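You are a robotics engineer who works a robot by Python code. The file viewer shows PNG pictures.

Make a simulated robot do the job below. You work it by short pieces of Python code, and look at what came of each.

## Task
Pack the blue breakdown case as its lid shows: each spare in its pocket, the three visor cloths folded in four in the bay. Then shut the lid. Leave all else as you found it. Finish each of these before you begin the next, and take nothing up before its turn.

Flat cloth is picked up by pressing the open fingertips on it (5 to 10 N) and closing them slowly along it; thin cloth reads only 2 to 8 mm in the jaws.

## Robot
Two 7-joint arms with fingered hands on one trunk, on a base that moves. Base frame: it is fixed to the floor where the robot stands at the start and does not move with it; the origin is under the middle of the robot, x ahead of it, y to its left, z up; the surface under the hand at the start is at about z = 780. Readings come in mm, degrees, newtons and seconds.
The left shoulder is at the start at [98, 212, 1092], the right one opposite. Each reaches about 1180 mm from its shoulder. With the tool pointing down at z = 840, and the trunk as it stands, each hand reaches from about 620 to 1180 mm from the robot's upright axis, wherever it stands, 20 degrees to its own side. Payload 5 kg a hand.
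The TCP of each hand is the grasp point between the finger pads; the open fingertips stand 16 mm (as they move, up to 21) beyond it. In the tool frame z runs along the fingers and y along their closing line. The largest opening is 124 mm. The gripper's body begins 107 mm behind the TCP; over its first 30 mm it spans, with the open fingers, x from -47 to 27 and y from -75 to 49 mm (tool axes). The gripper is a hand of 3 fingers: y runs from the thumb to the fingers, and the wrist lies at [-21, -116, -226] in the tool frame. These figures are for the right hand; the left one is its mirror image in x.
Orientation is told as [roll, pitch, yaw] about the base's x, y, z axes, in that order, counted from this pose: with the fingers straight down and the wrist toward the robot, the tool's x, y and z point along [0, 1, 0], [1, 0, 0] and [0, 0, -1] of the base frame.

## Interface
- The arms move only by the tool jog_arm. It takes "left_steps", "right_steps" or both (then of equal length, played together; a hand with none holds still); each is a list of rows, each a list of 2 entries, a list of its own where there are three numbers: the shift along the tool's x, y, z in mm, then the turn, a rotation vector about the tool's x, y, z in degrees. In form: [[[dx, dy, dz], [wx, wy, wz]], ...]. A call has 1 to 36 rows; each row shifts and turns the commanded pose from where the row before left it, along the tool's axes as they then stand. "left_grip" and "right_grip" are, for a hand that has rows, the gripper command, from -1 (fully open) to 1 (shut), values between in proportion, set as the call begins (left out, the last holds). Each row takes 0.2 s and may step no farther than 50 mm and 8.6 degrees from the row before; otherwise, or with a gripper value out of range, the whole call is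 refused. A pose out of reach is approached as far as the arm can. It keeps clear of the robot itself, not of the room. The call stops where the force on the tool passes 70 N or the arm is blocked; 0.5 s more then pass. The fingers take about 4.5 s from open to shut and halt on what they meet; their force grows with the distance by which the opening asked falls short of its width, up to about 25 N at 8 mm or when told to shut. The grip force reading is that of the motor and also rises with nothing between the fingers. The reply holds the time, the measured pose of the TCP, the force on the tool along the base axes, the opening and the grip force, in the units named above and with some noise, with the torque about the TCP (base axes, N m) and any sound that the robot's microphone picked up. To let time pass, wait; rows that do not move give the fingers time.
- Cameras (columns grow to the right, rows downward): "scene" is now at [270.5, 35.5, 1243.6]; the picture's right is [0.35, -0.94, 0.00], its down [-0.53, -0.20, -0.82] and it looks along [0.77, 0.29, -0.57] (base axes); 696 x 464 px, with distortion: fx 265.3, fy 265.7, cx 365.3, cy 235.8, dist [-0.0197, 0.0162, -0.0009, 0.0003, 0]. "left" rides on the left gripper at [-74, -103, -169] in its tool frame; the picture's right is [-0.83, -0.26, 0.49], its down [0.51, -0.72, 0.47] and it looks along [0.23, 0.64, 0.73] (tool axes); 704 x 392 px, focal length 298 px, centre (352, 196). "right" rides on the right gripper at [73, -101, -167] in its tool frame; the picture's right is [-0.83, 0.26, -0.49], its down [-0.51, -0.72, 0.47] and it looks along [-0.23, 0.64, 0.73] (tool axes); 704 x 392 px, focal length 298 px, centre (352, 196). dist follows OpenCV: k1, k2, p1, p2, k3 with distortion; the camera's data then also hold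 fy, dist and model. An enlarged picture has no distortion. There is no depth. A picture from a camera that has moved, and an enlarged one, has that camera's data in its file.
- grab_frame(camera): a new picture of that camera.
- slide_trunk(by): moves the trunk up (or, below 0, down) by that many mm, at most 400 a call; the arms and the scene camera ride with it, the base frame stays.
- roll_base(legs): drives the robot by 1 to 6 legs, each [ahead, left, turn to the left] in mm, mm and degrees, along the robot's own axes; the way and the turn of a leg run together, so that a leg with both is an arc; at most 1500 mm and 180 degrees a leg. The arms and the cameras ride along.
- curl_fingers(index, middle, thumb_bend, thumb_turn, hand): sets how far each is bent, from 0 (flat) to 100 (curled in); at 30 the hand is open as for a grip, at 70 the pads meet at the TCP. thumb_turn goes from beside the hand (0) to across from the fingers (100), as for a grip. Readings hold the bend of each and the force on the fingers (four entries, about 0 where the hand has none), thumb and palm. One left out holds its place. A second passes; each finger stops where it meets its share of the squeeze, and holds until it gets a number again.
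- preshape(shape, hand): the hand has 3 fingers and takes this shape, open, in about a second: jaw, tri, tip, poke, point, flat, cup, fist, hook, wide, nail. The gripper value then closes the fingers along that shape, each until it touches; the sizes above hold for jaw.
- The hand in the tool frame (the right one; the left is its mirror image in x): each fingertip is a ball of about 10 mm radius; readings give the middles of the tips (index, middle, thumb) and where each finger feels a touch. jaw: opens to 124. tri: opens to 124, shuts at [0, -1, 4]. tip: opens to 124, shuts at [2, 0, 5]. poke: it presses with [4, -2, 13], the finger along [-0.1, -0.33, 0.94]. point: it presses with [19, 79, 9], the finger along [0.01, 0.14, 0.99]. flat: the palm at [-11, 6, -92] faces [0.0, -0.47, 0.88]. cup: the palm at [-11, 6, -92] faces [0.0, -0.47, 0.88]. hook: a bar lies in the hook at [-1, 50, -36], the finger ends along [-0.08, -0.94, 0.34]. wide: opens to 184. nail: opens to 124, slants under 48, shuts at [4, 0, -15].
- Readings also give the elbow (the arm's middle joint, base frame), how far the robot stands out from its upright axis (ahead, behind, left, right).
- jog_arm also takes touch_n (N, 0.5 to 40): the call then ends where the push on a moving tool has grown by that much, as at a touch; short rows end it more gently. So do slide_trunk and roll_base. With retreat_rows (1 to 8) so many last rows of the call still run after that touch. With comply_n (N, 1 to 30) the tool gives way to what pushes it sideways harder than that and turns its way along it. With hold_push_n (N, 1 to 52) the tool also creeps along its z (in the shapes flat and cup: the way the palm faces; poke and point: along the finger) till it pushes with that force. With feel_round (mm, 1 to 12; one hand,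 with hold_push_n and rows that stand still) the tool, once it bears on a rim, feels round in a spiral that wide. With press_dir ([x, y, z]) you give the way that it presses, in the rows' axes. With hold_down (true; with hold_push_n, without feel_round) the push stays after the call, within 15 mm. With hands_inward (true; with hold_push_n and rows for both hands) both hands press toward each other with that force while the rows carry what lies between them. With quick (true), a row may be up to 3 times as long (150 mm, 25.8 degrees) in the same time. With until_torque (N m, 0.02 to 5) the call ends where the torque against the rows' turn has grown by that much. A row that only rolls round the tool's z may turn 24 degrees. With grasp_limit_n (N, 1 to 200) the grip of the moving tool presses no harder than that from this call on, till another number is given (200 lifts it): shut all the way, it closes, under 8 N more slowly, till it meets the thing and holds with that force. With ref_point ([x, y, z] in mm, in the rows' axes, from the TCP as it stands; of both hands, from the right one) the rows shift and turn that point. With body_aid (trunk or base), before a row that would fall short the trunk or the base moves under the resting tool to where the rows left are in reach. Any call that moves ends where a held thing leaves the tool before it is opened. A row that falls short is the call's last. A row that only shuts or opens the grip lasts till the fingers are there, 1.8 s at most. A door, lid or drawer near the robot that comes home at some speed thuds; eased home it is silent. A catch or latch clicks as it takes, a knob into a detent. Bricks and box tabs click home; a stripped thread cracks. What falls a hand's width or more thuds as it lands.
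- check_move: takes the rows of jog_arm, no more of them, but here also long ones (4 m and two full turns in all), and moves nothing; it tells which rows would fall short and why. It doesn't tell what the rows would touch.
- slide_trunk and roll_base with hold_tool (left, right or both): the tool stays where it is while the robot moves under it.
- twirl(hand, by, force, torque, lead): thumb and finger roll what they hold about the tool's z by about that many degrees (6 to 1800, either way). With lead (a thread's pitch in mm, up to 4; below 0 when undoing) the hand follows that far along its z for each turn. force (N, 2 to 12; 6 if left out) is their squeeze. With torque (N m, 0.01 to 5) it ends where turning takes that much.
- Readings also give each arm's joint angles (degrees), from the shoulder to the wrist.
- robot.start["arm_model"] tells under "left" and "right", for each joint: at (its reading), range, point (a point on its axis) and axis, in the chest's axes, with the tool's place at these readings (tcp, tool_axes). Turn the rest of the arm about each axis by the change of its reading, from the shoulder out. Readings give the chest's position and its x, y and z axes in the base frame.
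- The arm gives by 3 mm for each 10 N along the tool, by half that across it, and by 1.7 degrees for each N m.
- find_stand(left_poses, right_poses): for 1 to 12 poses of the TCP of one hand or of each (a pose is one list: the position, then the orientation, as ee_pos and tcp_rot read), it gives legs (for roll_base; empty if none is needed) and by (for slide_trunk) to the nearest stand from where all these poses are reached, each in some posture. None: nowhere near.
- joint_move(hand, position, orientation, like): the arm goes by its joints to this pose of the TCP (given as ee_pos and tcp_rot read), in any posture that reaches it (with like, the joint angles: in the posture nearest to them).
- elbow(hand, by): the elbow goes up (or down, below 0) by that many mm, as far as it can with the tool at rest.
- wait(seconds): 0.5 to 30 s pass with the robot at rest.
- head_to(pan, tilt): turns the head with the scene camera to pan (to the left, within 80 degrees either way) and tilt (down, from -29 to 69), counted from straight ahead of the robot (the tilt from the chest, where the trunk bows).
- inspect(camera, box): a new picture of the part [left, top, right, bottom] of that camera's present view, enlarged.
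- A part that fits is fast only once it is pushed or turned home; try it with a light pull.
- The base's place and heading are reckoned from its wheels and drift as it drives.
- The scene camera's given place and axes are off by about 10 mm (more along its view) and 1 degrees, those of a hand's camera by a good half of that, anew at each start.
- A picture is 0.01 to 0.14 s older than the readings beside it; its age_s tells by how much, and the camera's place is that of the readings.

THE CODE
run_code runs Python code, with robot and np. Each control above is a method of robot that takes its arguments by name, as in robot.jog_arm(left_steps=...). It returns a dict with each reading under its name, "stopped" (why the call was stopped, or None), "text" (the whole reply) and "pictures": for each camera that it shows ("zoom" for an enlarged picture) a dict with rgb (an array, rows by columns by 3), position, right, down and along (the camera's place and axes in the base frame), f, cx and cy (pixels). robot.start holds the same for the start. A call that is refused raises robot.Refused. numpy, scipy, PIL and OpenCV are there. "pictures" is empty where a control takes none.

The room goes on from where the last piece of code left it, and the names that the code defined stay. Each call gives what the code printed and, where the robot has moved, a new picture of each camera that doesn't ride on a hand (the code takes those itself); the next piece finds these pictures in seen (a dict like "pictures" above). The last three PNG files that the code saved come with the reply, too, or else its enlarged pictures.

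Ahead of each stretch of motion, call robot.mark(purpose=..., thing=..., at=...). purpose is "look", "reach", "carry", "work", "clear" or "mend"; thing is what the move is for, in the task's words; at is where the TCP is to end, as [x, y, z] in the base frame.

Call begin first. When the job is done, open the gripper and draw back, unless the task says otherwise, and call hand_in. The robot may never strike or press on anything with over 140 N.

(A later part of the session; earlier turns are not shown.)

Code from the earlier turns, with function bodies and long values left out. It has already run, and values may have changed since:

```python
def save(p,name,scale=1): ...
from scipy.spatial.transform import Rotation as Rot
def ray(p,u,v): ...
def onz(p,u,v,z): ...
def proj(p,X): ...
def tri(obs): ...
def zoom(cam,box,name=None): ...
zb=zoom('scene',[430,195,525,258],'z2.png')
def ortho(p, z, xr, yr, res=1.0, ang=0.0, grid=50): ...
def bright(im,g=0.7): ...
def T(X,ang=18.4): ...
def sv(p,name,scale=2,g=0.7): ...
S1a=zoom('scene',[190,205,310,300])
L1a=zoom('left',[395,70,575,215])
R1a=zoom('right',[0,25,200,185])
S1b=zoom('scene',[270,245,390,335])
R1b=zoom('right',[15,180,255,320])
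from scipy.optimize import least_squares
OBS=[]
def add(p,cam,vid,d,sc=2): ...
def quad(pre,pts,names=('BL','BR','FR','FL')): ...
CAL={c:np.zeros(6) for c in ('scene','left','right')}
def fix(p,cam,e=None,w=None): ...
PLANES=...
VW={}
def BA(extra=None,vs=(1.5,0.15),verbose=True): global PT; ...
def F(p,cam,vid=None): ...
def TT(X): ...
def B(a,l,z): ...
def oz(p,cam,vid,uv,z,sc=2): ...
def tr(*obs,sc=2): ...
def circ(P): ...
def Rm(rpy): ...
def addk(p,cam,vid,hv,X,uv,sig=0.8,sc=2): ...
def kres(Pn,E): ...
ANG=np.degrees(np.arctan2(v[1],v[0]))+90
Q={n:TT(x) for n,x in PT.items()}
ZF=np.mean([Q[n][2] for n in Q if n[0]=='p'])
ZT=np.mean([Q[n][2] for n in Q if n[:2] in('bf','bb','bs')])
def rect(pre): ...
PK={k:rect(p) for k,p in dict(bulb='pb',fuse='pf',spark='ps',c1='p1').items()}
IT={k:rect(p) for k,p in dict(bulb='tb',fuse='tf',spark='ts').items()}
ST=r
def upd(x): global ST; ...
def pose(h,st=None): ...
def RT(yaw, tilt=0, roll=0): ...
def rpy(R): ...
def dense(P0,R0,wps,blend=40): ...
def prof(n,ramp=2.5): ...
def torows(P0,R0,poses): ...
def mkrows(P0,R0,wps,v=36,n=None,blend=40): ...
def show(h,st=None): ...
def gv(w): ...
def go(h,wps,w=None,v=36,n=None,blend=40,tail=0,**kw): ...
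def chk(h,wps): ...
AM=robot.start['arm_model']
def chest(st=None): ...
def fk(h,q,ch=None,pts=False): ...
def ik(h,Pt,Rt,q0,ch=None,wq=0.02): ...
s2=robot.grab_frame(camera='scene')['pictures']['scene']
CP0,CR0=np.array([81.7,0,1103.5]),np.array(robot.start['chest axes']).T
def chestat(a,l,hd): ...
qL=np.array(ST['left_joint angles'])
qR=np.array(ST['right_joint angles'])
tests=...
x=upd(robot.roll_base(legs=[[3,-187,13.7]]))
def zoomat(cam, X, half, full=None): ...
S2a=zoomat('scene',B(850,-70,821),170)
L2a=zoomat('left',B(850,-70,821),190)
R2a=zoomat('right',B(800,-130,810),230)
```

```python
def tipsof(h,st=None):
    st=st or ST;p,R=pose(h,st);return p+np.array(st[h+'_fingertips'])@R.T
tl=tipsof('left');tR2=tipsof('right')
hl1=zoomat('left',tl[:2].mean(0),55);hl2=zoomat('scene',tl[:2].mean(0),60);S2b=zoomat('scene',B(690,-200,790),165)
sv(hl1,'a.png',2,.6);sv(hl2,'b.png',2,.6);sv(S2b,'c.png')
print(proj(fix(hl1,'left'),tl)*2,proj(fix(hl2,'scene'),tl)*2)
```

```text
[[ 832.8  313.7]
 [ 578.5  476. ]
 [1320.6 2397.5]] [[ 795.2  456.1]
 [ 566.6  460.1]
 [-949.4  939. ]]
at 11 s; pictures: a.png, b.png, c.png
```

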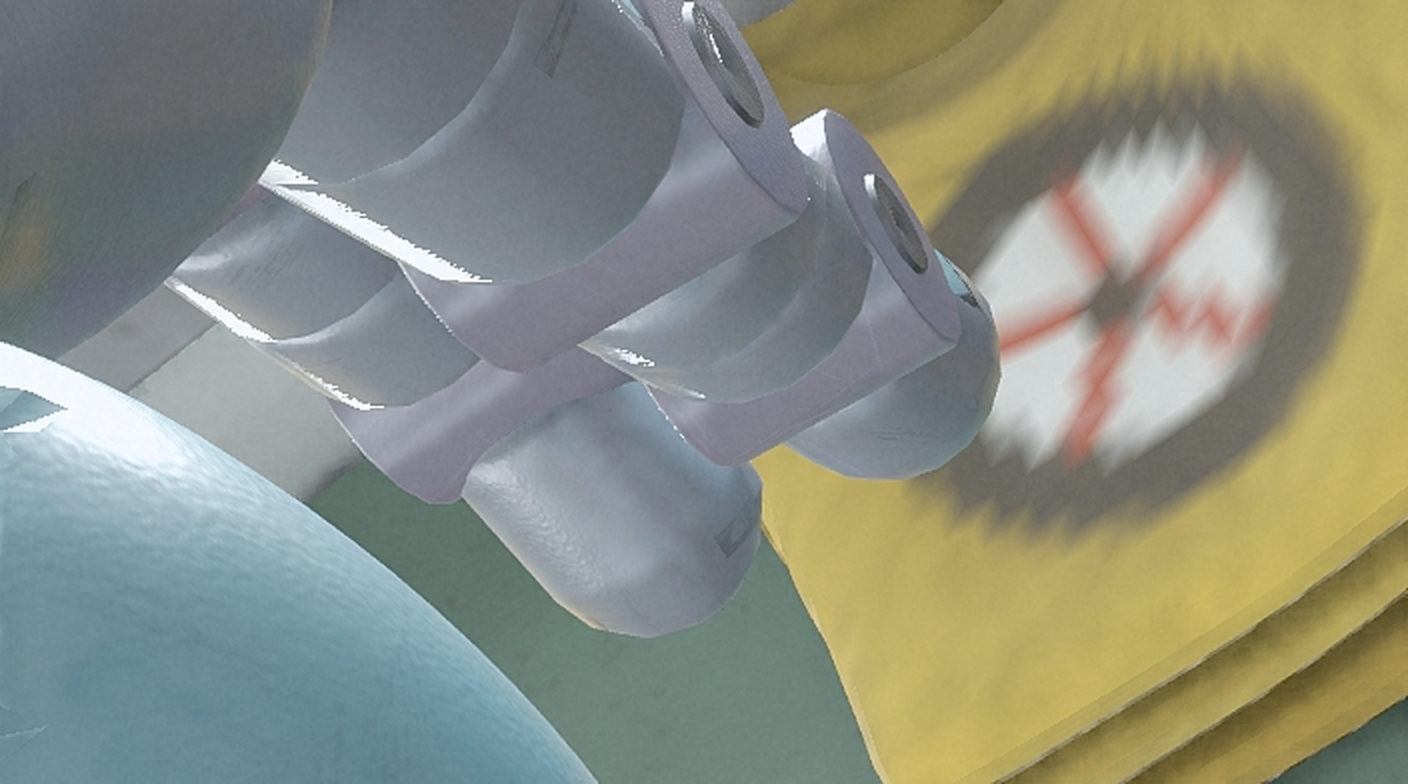

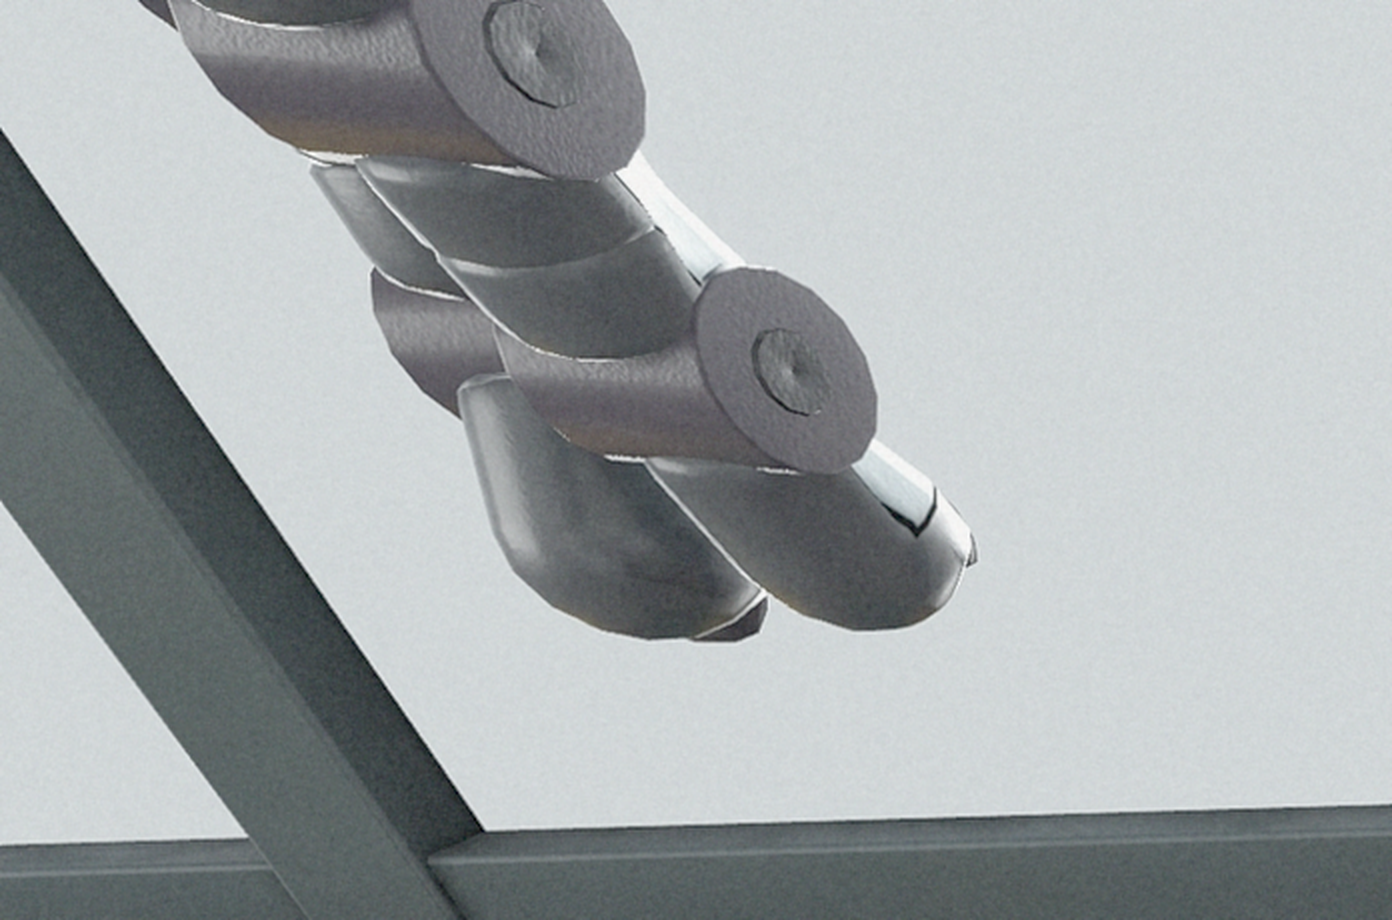

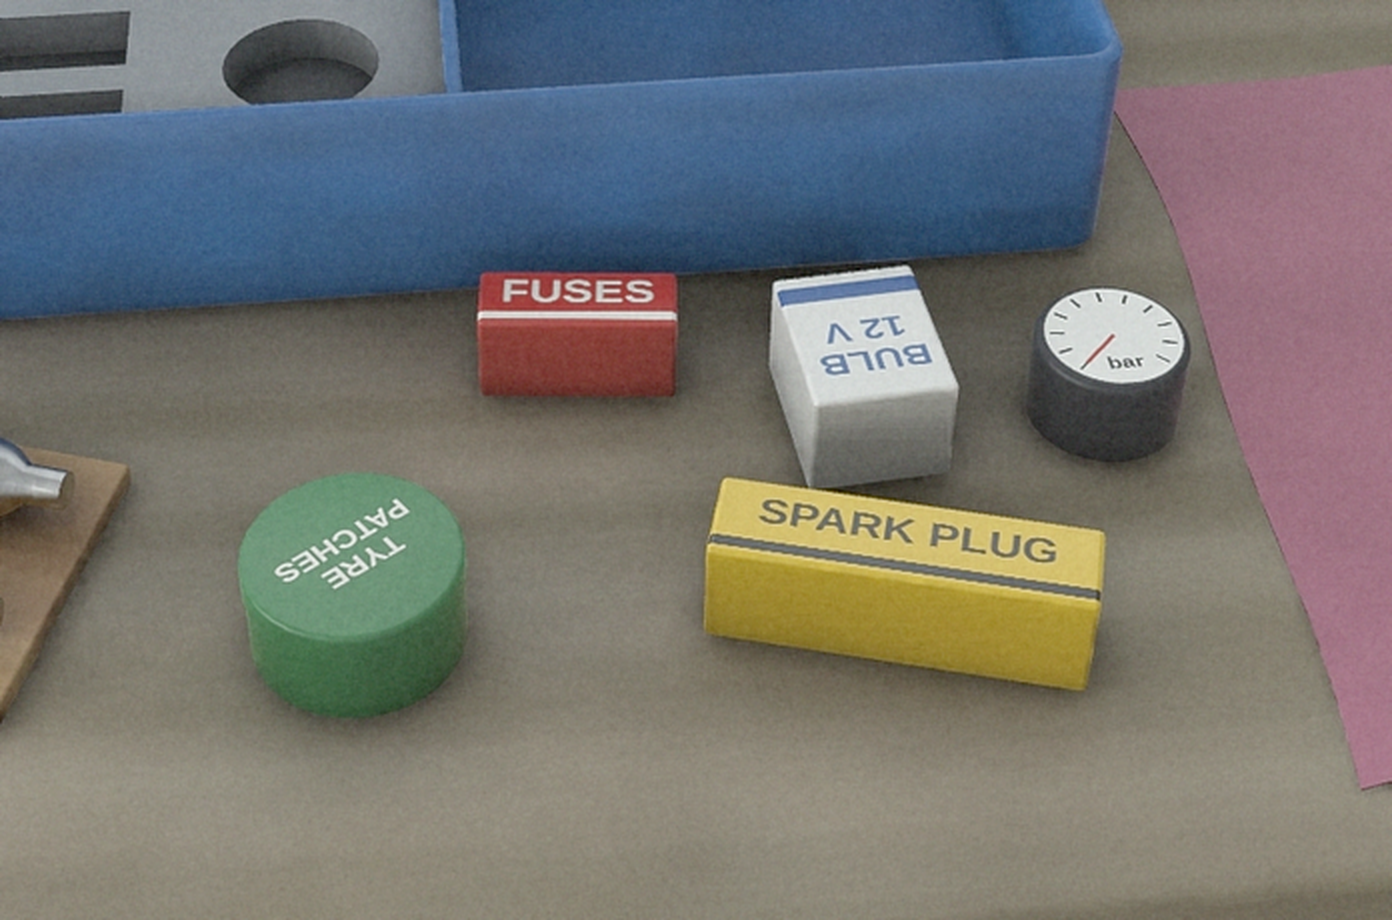

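```python
add(S2a,'scene','S2',{**quad('pb',[(819,248),(961,240),(966,335),(817,343)]),**quad('pf',[(756,385),(966,374),(967,423),(754,435)]),**quad('ps',[(313,405),(677,385),(673,443),(298,464)]),**quad('p1',[(288,495),(669,473),(664,533),(273,556)]),**quad('p2',[(264,586),(660,562)]),'lgFR':(696,50),'lgFL':(398,64),'labBL':(342,103)})
add(L2a,'left','L2',{**quad('pb',[(567,157),(680,74),(790,147),(670,233)]),**quad('pf',[(665,299),(834,180),(892,218),(718,340)]),**quad('ps',[(324,539),(599,342),(657,391),(374,591)]),**quad('p1',[(398,619),(688,417),(748,465),(450,672)]),**quad('p2',[(474,699),(779,490)]),**quad('lg',[(120,189),(348,16),(370,65),(146,235)]),'labBL':(115,294)})
add(R2a,'right','R2',{**quad('pb',[(759,71),(863,124),(794,197),(685,144)]),**quad('pf',[(606,153),(762,228),(725,266),(565,190)]),'psBR':(544,118),'psFR':(494,161),'psFL':(180,14),**quad('p1',[(145,34),(466,185),(412,230),(76,77)]),**quad('p2',[(38,100),(384,254)]),'txBR':(1302,162),'labBR':(1325,233),**quad('tf',[(587,555),(739,631),(701,679),(541,601)]),'bfFR':(698,709),'tbBL':(796,683),'tbBR':(913,718),'rkBR':(175,561)})
add(S2b,'scene','S2',{**quad('tf',[(480,272),(677,273),(678,323),(477,322)]),'bfFL':(481,395),'bfFR':(675,396),**quad('tb',[(773,279),(910,265),(958,388),(816,404)]),'bbFL':(808,486),'bbFR':(950,472),**quad('ts',[(722,477),(1105,530),(1101,603),(707,547)]),'bsFL':(704,632),'bsFR':(1086,689),'gauge':(1113,335),'rkBR':(130,465)})
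addk(hl1,'left','L2','L2',tl[0],(882,362),0.6);addk(hl1,'left','L2','L2',tl[1],(645,518),0.5)
addk(hl2,'scene','S2','L2',tl[0],(868,528),2);addk(hl2,'scene','S2','L2',tl[1],(640,528),2)
OLD={'S1','L0','R0'};SAME={'L2':'L0','R2':'R0','S2':'S1'};DR=np.zeros(3)
def fixv(p,e,w,vid,dr):
    q=fix(p,None,e,w)
    if vid in OLD:
        c,s=np.cos(np.radians(dr[2])),np.sin(np.radians(dr[2]));Rz=np.array([[c,-s,0],[s,c,0],[0,0,1]])
        q.update(position=Rz@q['position']+np.r_[dr[:2],0],right=Rz@q['right'],down=Rz@q['down'],along=Rz@q['along'])
    return q
def F(p,cam,vid=None): return fixv(p,CAL[cam],VW.get(vid),vid,DR)
def BA(verbose=True):
    global PT,DR
    names=sorted({o[3] for o in OBS if sum(1 for q in OBS if q[3]==o[3] and q[2]!=o[2])>0})
    views=sorted({o[2] for o in OBS});cams=['scene','left','right']
    X0=np.array([tri([(F(o[0],o[1],o[2]),o[4],o[5]) for o in OBS if o[3]==n])[0] for n in names])
    groups={}
    for o in OBS:
        if o[3] in names: groups.setdefault(id(o[0]),[]).append(o)
    gl=[(g[0][0],cams.index(g[0][1]),views.index(g[0][2]),np.array([names.index(o[3]) for o in g]),np.array([[o[4],o[5]] for o in g]),g) for g in groups.values()]
    pl=[[i for i,n in enumerate(names) if f(n)] for f in PLANES];nv=len(views)
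    def un(x): return x[:18].reshape(3,6),x[18:18+6*nv].reshape(nv,6),x[18+6*nv:21+6*nv],x[21+6*nv:].reshape(-1,3)
    def res(x):
        E,W,D,X=un(x);r=[]
        for p,ci,vi,idx,uv,g in gl: r.append(((proj(fixv(p,E[ci],W[vi],views[vi],D),X[idx])-uv)/0.7).ravel())
        r.append((E/np.array([[7,7,12,.7,.7,.7],[4,4,7,.4,.4,.4],[4,4,7,.4,.4,.4]])).ravel())
        for vi,vn in enumerate(views):
            r.append(W[vi]/(np.array([.5]*3+[.1]*3) if vn[0]=='S' else np.array([2.]*3+[.25]*3)))
            if vn in SAME and vn[0]!='S': r.append((W[vi]-W[views.index(SAME[vn])])/np.array([.4]*3+[.06]*3))
        r.append(D/np.array([8,8,1]))
        for idx in pl:
            if idx: r.append((X[idx,2]-X[idx,2].mean())/0.3)
        r.append(kres(None,dict(zip(cams,E))))
        return np.concatenate(r)
    x0=np.concatenate([np.concatenate([CAL[c] for c in cams]),np.concatenate([VW.get(v,np.zeros(6)) for v in views]),DR,X0.ravel()])
    s=least_squares(res,x0,loss='soft_l1',f_scale=2,x_scale='jac',max_nfev=30)
    E,W,DR,X=un(s.x)
    for c,e in zip(cams,E): CAL[c]=e.copy()
    for v,w in zip(views,W): VW[v]=w.copy()
    PT=dict(zip(names,X))
    if verbose:
        print('cost',s.cost,'drift',DR.round(2).tolist(),'k',kres(None,CAL))
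        for c in cams: print(c,np.round(CAL[c],2).tolist())
        for v in views: print(v,np.round(VW[v],2).tolist())
        for p,ci,vi,idx,uv,g in gl:
            d=proj(F(p,cams[ci],views[vi]),X[idx])-uv
            for o,dd in zip(g,d):
                if np.linalg.norm(dd)>1.8: print('bad',o[2],o[3],dd)
def model():
    global ANG,Q,ZF,ZT,PK,IT
    v=(PT['psBR']-PT['psBL'])+(PT['psFR']-PT['psFL'])+(PT['p1BR']-PT['p1BL'])+(PT['p1FR']-PT['p1FL'])+(PT['p2BR']-PT['p2BL'])
    ANG=np.degrees(np.arctan2(v[1],v[0]))+90
    Q={n:TT(x) for n,x in PT.items()}
    ZF=np.mean([Q[n][2] for n in Q if n[0]=='p']);ZT=np.mean([Q[n][2] for n in Q if n[:2] in('bf','bb','bs')])
    PK={k:rect(p) for k,p in dict(bulb='pb',fuse='pf',spark='ps',c1='p1').items()}
    PK['c2']=dict(PK['c1']);PK['c2']['c']=PK['c1']['c']+np.array([(Q['p2BL']+Q['p2BR']-Q['p1BL']-Q['p1BR'])[0]/2,0,0])
    for n,(a,b) in dict(tin=([(212,187),(305,138),(448,215),(357,265)],[(308,398),(455,315),(530,353),(380,436)]),tape=([(472,285),(550,240),(653,303),(578,347)],[(576,333),(695,267),(758,299),(640,365)]),gauge=([(471,590),(560,533),(650,592),(560,647)],[(831,513),(945,444),(1005,485),(885,550)])).items():
        c,d,e=circ([oz(R1a,'right','R0',q,ZF) for q in a]+[oz(S1a,'scene','S1',q,ZF) for q in b]);PK[n]=dict(c=np.r_[c,ZF],d=d)
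    IT={k:rect(p) for k,p in dict(bulb='tb',fuse='tf',spark='ts').items()}
    c,d,e=circ([oz(S1b,'scene','S1',q,ZT+25) for q in [(193,678),(345,545),(456,620),(290,749)]]+[oz(R1b,'right','R0',q,ZT+25) for q in [(110,430),(298,294),(436,380),(245,520)]]);IT['tin']=dict(c=np.r_[c,ZT+25],d=d)
    IT['gauge']=dict(c=Q['gauge'],d=39.5)
    c,d,e=circ([oz(zb,'scene','S1',q,ZT+25,1) for q in [(82,192),(125,168),(190,202),(145,225)]]);IT['tape']=dict(c=np.r_[c,ZT+25],d=d)
    print(ANG,ZF,ZT)
    for k in PK: print('pocket',k,*[np.round(x,1) for x in PK[k].values()])
    for k in IT: print('item',k,*[np.round(x,1) for x in IT[k].values()])
BA();model()
print('rim BL inner',tr((S1a,'scene','S1',(236,291)),(R1a,'right','R0',(238,35)),(L2a,'left','L2',(149,395)),(S2a,'scene','S2',(297,201))))
print('rim FL inner',tr((S2a,'scene','S2',(174,611)),(L2a,'left','L2',(482,764))))
print('rim FR inner',tr((S2b,'scene','S2',(1103,53)),(R2a,'right','R2',(1140,651))))
print('divider',tr((S2a,'scene','S2',(1003,187)),(R2a,'right','R2',(910,108)),(L1a,'left','L0',(668,67))))
print('floor',tr((S2a,'scene','S2',(958,277)),(L2a,'left','L2',(686,108))),tr((S2a,'scene','S2',(323,446)),(R1a,'right','R0',(146,270))),tr((S2a,'scene','S2',(299,538)),(R2a,'right','R2',(149,65))))
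for n,uv,k in (('fuse',(838,214),'pfBR'),('spark',(604,371),'psBR'),('c1',(693,445),'p1BR'),('bulb',(686,108),'pbBR')):
    o,d=ray(F(L2a,'left','L2'),uv[0]/2,uv[1]/2);t=((PT[k]-o)[:2]@d[:2])/(d[:2]@d[:2]);print(n,'floor z',(o+t*d)[2])
```

```text
cost 101.6857076488644 drift [0.75, -2.79, -0.29] k [ 0.5  1.2  0.8  1.3 -0.1  0.5 -0.1 -0.7  0.   1.6 -0.4 -2.3  1.  -0.4 -0.7 -0.1 -0.8 -1.3 -0.4 -0.9]
scene [-5.57, 3.48, 10.75, -0.22, 0.38, 0.28]
left [-1.45, -2.49, 2.54, -0.28, 0.12, 0.61]
right [1.47, -2.72, -13.67, 0.76, -0.42, 0.52]
L0 [-0.51, 0.91, -0.53, 0.05, 0.17, 0.02]
L2 [-0.59, 0.9, -0.56, 0.06, 0.18, 0.0]
R0 [-1.21, -0.5, 2.58, 0.08, -0.07, 0.07]
R2 [-1.15, -0.5, 2.55, 0.09, -0.08, 0.07]
S1 [0.08, -0.05, 0.11, -0.11, 0.03, -0.05]
S2 [0.13, 0.01, -0.33, -0.04, -0.01, 0.02]
bad S1 pbFR [ 2.  -0.4]
bad R0 tbFR [-0.2 -1.8]
12.877452937463701 826.4943547797463 778.5029414161896
pocket bulb [ 925.  -104.3  826.5] 48.3 38.6 0.3
pocket fuse [870.6 -96.5 826.5] 22.4 52.8 -0.2
pocket spark [870.5  -3.9 826.5] 26.1 91.3 0.1
pocket c1 [832.2  -4.1 826.5] 24.4 91.4 0.0
pocket c2 [795.8  -4.1 826.5] 24.4 91.4 0.0
pocket tin [925.1  14.7 826.5] 54.1
pocket tape [925.2 -47.8 826.5] 46.8
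pocket gauge [815.3 -96.7 826.5] 41.9
item bulb [ 716.  -234.   806.7] 45.4 35.6 4.5
item fuse [ 740.7 -165.   802.6] 18.9 50.1 -6.1
item spark [ 648.1 -232.1  805.9] 22.0 88.0 -16.8
item tin [ 657.8 -107.2  803.5] 51.5
item gauge [ 712.1 -296.4  803.9] 39.5
item tape [ 784.2 -613.9  803.5] 44.9
rim BL inner (array([958.8,  53.9, 843.2]), [0.5, 0.7, 1.3, 0.5])
rim FL inner (array([780.5,  53.4, 841.6]), [0.1, 0.1])
rim FR inner (array([ 777.4, -305.2,  842.7]), [0.4, 0.4])
divider (array([ 958.5, -136.4,  837.3]), [0.2, 0.4, 0.4])
floor (array([ 947.2, -122. ,  815.6]), [0.4, 0.4]) (array([883.3,  41.7, 814.2]), [0.0, 0.0]) (array([842. ,  41.3, 815.5]), [0.3, 0.3])
fuse floor z 813.2600339502472
spark floor z 814.5607903577587
c1 floor z 814.3273540037537
bulb floor z 812.8867335427892
at 11 s; pictures: none, as the robot has not moved
```

```python
print('wall',oz(s2,'scene','S1',(360,143),364,1))
c=IT['spark']['c']
robot.mark(purpose='reach',thing='spark plug box',at=B(c[0],c[1],c[2]-12).tolist())
go('right',[(B(c[0],c[1],c[2]+90),RT(-16.8)),(B(c[0],c[1],c[2]+35),RT(-16.8))],w=42,v=22)
print(ST['right_fingertips'],ST['right_joint angles'])
R3=zoomat('right',B(690,-215,805),120);sv(R3,'a.png')
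S3=zoomat('scene',B(c[0],c[1],c[2]+30),110);sv(S3,'b.png')
R3f=robot.grab_frame(camera='right')['pictures']['right'];sv(R3f,'c.png')
```

```text
wall [  380.1 -1265.3   364. ]
right t 14.2 T [ 648.1 -232.3  840.2] rpy [ -0.3   0.2 -16.7] w 42.1 gf 0.0 F [0.2, 0.1, -0.2] stop None chest z 1103.5
[[8.2, 29.8, 5.1], [-14.6, 30.3, 4.1], [0.1, -32.3, 3.9]] [114.6, 39.9, -81.1, 125.9, -133.2, 99.2, -88.9]
at 14 s; pictures: scene, a.png, b.png, c.png
```

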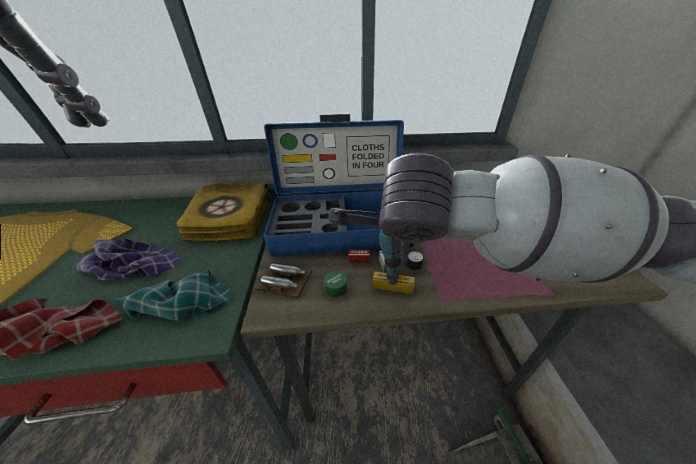

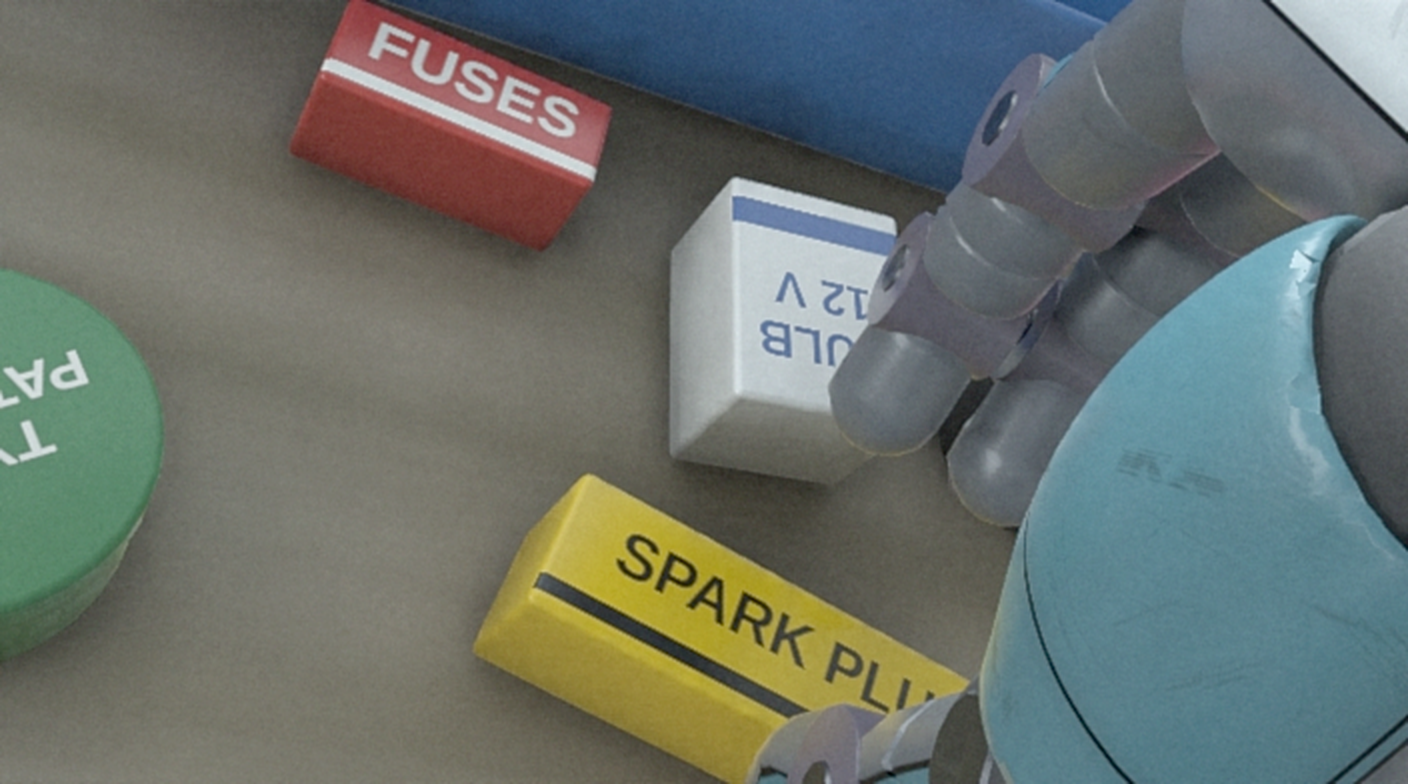

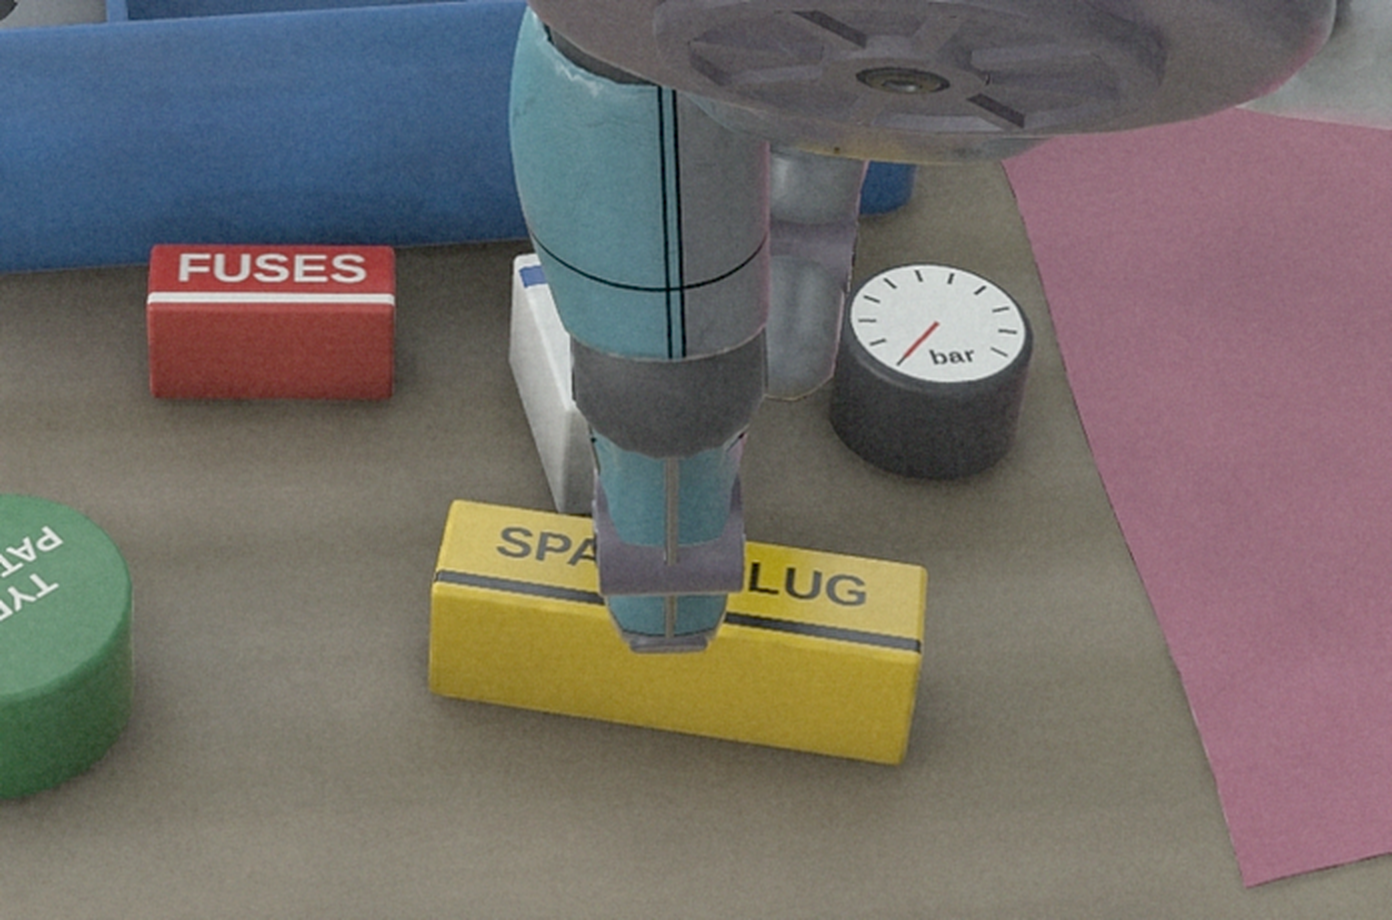

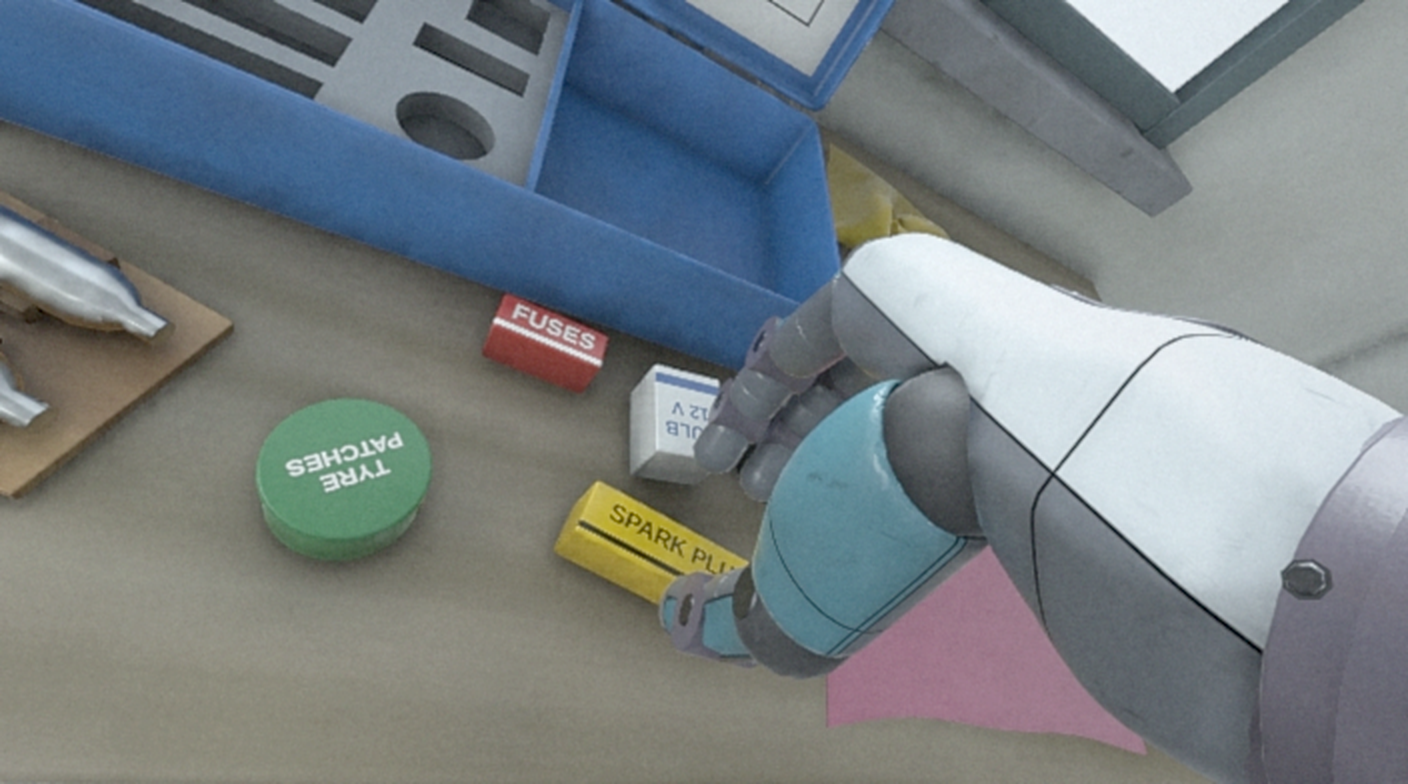

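```python
t3=tipsof('right')
add(R3,'right','R3',{'tfBR':(612,105),'tfFR':(590,188),'tfFL':(319,75),'bfFL':(290,151),'bfFR':(541,251),'tbBL':(734,177),'tbBR':(895,216),'tbFL':(739,399),'bbFL':(672,457),'bbBL':(671,251),'bbFR':(830,486),'tsBL':(589,473),'tsFL':(532,594),'bsFL':(472,651)})
add(R3f,'right','R3',{'rkBR':(233,327),'pfBL':(423,23),'pfFL':(413,44),'pfBR':(530,75),'pfFR':(523,96),'rkFR':(16,493)})
addk(R3,'right','R3','R3',t3[0],(890,395),0.5);addk(R3,'right','R3','R3',t3[1],(1005,467),0.6)
BA();model()
def tool_true(h,vid,pic,st=None):
    # the tool's pose in the fitted frame, from a registered hand picture
    p,R=pose(h,st);w=VW[vid];c=fix(pic,h)['position'];Rw=Rot.from_rotvec(np.radians(w[3:])).as_matrix()
    return c+w[:3]+Rw@(p-c),Rw@R
pt,Rt=tool_true('right','R3',R3);print(TT(pt),TT(pose('right')[0]))
tt3=pt+np.array(ST['right_fingertips'])@Rt.T
print(proj(F(S3,'scene','S2'),tt3)*2)
L3=zoomat('left',pt,70);sv(L3,'a.png');print(proj(F(L3,'left','L2'),tt3)*2)
```

```text
cost 135.21151881601386 drift [0.86, -3.19, -0.28] k [ 0.3  1.1  0.6  1.2 -0.3  0.5  0.2 -0.8  0.1  1.3  0.2 -3.8  1.  -0.4 -0.8 -0.1 -0.8 -1.4 -0.4 -1.  -1.3  1.7  0.7 -1. ]
scene [-5.14, 3.54, 10.47, -0.24, 0.36, 0.27]
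left [-1.71, -2.53, 2.41, -0.29, 0.19, 0.61]
right [0.65, -2.94, -15.7, 0.67, -0.31, 0.41]
L0 [-0.61, 0.86, -0.75, 0.04, 0.19, 0.02]
L2 [-0.69, 0.8, -0.76, 0.04, 0.2, -0.0]
R0 [-0.74, -1.12, 1.82, 0.17, -0.08, 0.06]
R2 [-0.67, -1.12, 1.79, 0.17, -0.09, 0.05]
R3 [-0.12, 2.84, 2.12, -0.15, -0.04, -0.02]
S1 [0.09, -0.08, 0.07, -0.11, 0.04, -0.06]
S2 [0.08, -0.03, -0.31, -0.05, -0.01, 0.02]
bad S1 pbFR [ 2.  -0.4]
bad L0 tbFL [ 2.2 -0.6]
bad R0 tbFR [-0.3 -1.8]
bad R3 bbFR [ 2.7 -0.8]
bad R3 rkBR [ 0.8 -1.9]
12.873820175156467 826.745721026892 778.8569851603003
pocket bulb [ 923.7 -104.5  826.7] 48.2 38.6 0.3
pocket fuse [869.4 -96.8 826.7] 22.3 52.7 -0.2
pocket spark [869.3  -4.3 826.8] 26.1 91.2 0.1
pocket c1 [831.1  -4.5 826.7] 24.4 91.3 0.0
pocket c2 [794.7  -4.5 826.7] 24.4 91.3 0.0
pocket tin [923.8  14.2 826.7] 54.0
pocket tape [923.9 -48.1 826.7] 46.8
pocket gauge [814.2 -97.  826.7] 41.8
item bulb [ 714.8 -234.2  807.4] 45.7 35.4 4.7
item fuse [ 739.6 -165.2  803. ] 19.0 50.0 -6.0
item spark [ 647.1 -232.3  806.5] 22.0 87.8 -16.8
item tin [ 656.8 -107.5  803.9] 51.4
item gauge [ 711.  -296.5  804.4] 39.5
item tape [ 783.1 -613.5  803.9] 44.8
[ 648.6 -230.   842.6] [ 648.1 -232.2  840.2]
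[[651.3 330.8]
 [776.3 340.4]
 [657.9 578.3]]
[[1044.9  251.9]
 [1295.5  149.3]
 [1574.4  590.5]]
at 14 s; pictures: a.png
```

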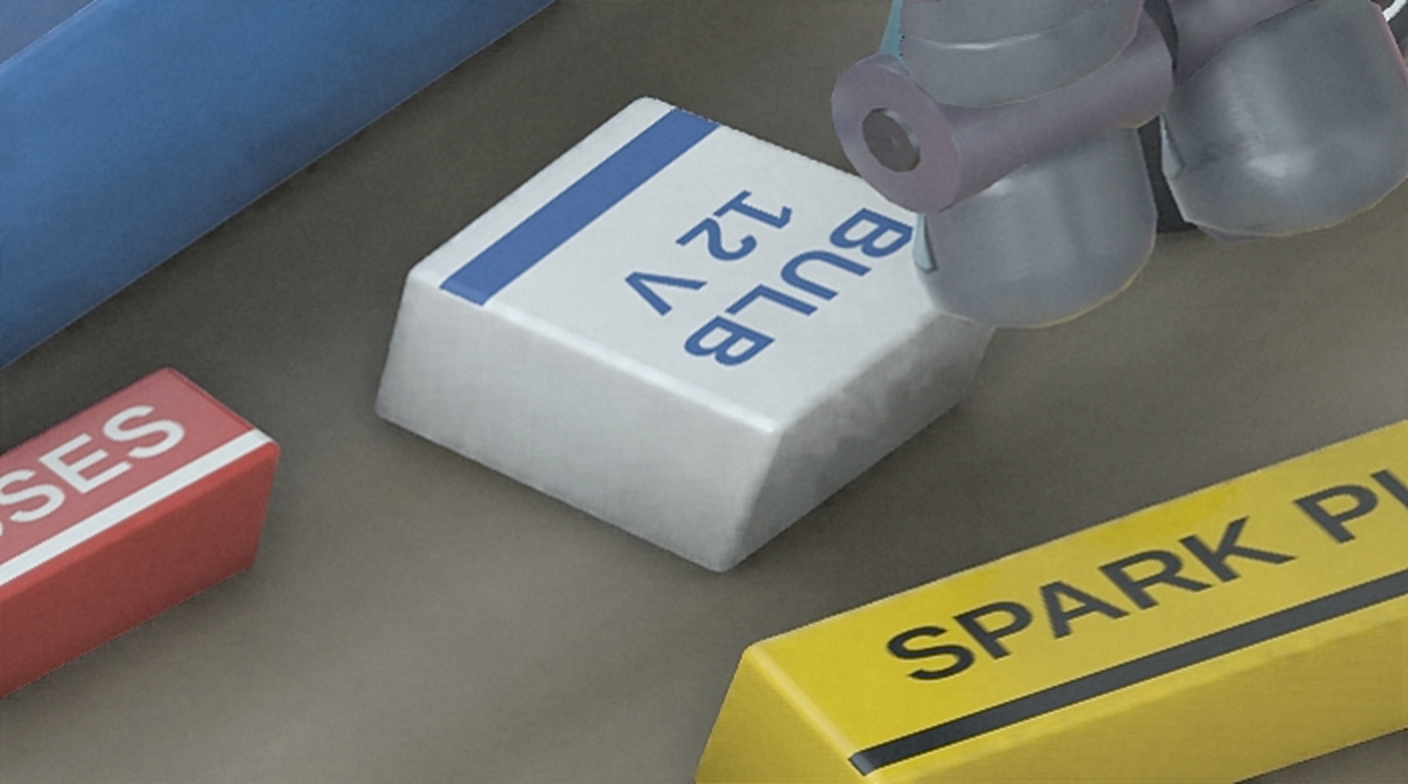

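```python
print(tr((S3,'scene','S2',(790,355)),(L3,'left','L2',(1288,120)),(R3,'right','R3',(1005,467))),TT(t3[1]))
print(tr((S3,'scene','S2',(790,355)),(L3,'left','L2',(1288,120))))
print(tr((L3,'left','L2',(1040,215)),(R3,'right','R3',(890,395))),TT(t3[0]))
p,R=pose('right')
X,e=tri([(F(L3,'left','L2'),890/2,138/2),(F(R3,'right','R3'),895/2,266/2)]);print('DIP',R.T@(X-p),e)
for n,uv in (('tbBL',(410,270)),('tbFL',(773,428)),('tsBL',(748,648)),('bbFL',(720,574))): print(n,proj(F(L3,'left','L2'),PT[n])*2,uv)
for n,uv in (('gauge',(936,324)),('tsBL',(455,500)),('tsBR',(927,568)),('bsFL',(430,693))): print(n,proj(F(S3,'scene','S2'),PT[n])*2,uv)
```

```text
(array([ 677.3, -257.6,  832.4]), [1.5, 2.6, 1.1]) [ 673.  -254.9  836.1]
(array([ 677.6, -257.9,  832.7]), [2.0, 2.0])
(array([ 682.7, -233.5,  836.3]), [1.5, 1.5]) [ 679. -233.  835.]
DIP [ 21.3  41.8 -12.4] [0.2, 0.2]
tbBL [[413.4 271.5]] (410, 270)
tbFL [[782.4 432.2]] (773, 428)
tsBL [[747.2 648.6]] (748, 648)
bbFL [[725.4 569.7]] (720, 574)
gauge [[937.9 322.9]] (936, 324)
tsBL [[452.9 498.6]] (455, 500)
tsBR [[927.5 566.7]] (927, 568)
bsFL [[429.3 691.8]] (430, 693)
at 14 s; pictures: none, as the robot has not moved
```

```python
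c=IT['spark']['c']
go('right',[(B(c[0]-0.5,c[1],803.5),RT(-16.8))],v=12)
def grip(h,w=0,lim=None,n=1,**kw):
    a={h+'_steps':[[[0,0,0],[0,0,0]]]*n,h+'_grip':gv(w)}
    if lim: a['grasp_limit_n']=lim
    x=upd(robot.jog_arm(**a,**kw));show(h);print('  tips',x[h+'_fingertips'],x[h+'_finger forces']);return x
grip('right',0,14)
G=ST
pk=PK['spark']['c']
if 15<ST['right_grip_width']<28:
    robot.mark(purpose='carry',thing='spark plug box',at=B(pk[0],pk[1],842).tolist())
    go('right',[(B(c[0],c[1],900),RT(-16.8)),(B(pk[0],pk[1],900),RT(0)),(B(pk[0],pk[1],858),RT(0))],v=30)
    print(ST['right_fingertips'])
    a=zoomat('right',B(pk[0],pk[1],835),110);b=zoomat('scene',B(pk[0],pk[1],835),80);c_=zoomat('left',B(pk[0],pk[1],835),80)
    sv(a,'a.png');sv(b,'b.png');sv(c_,'c.png')
```

```text
right t 15.7 T [ 647.2 -232.1  804.5] rpy [  0.4  -0.2 -16.8] w 42.1 gf 0.1 F [0.1, -0.2, 0.3] stop None chest z 1103.5
right t 17.6 T [ 647.2 -232.2  804.4] rpy [  0.3  -0.2 -16.8] w 19.7 gf 14.3 F [0.4, -0.2, 0.0] stop None chest z 1103.5
  tips [[8.8, 19.2, 4.5], [-15.8, 17.8, 5.1], [0.5, -20.6, 3.5]] [7.2, 5.6, 0.0, 0.0, 12.6, 0.0]
right t 21.7 T [869.2  -4.2 857.1] rpy [-0.1  0.  -0.3] w 19.3 gf 13.8 F [0.7, -0.2, -0.3] stop None chest z 1103.5
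[[8.7, 18.7, 3.7], [-14.8, 18.2, 5.2], [0.5, -20.6, 3.5]]
at 22 s; pictures: scene, a.png, b.png, c.png
```

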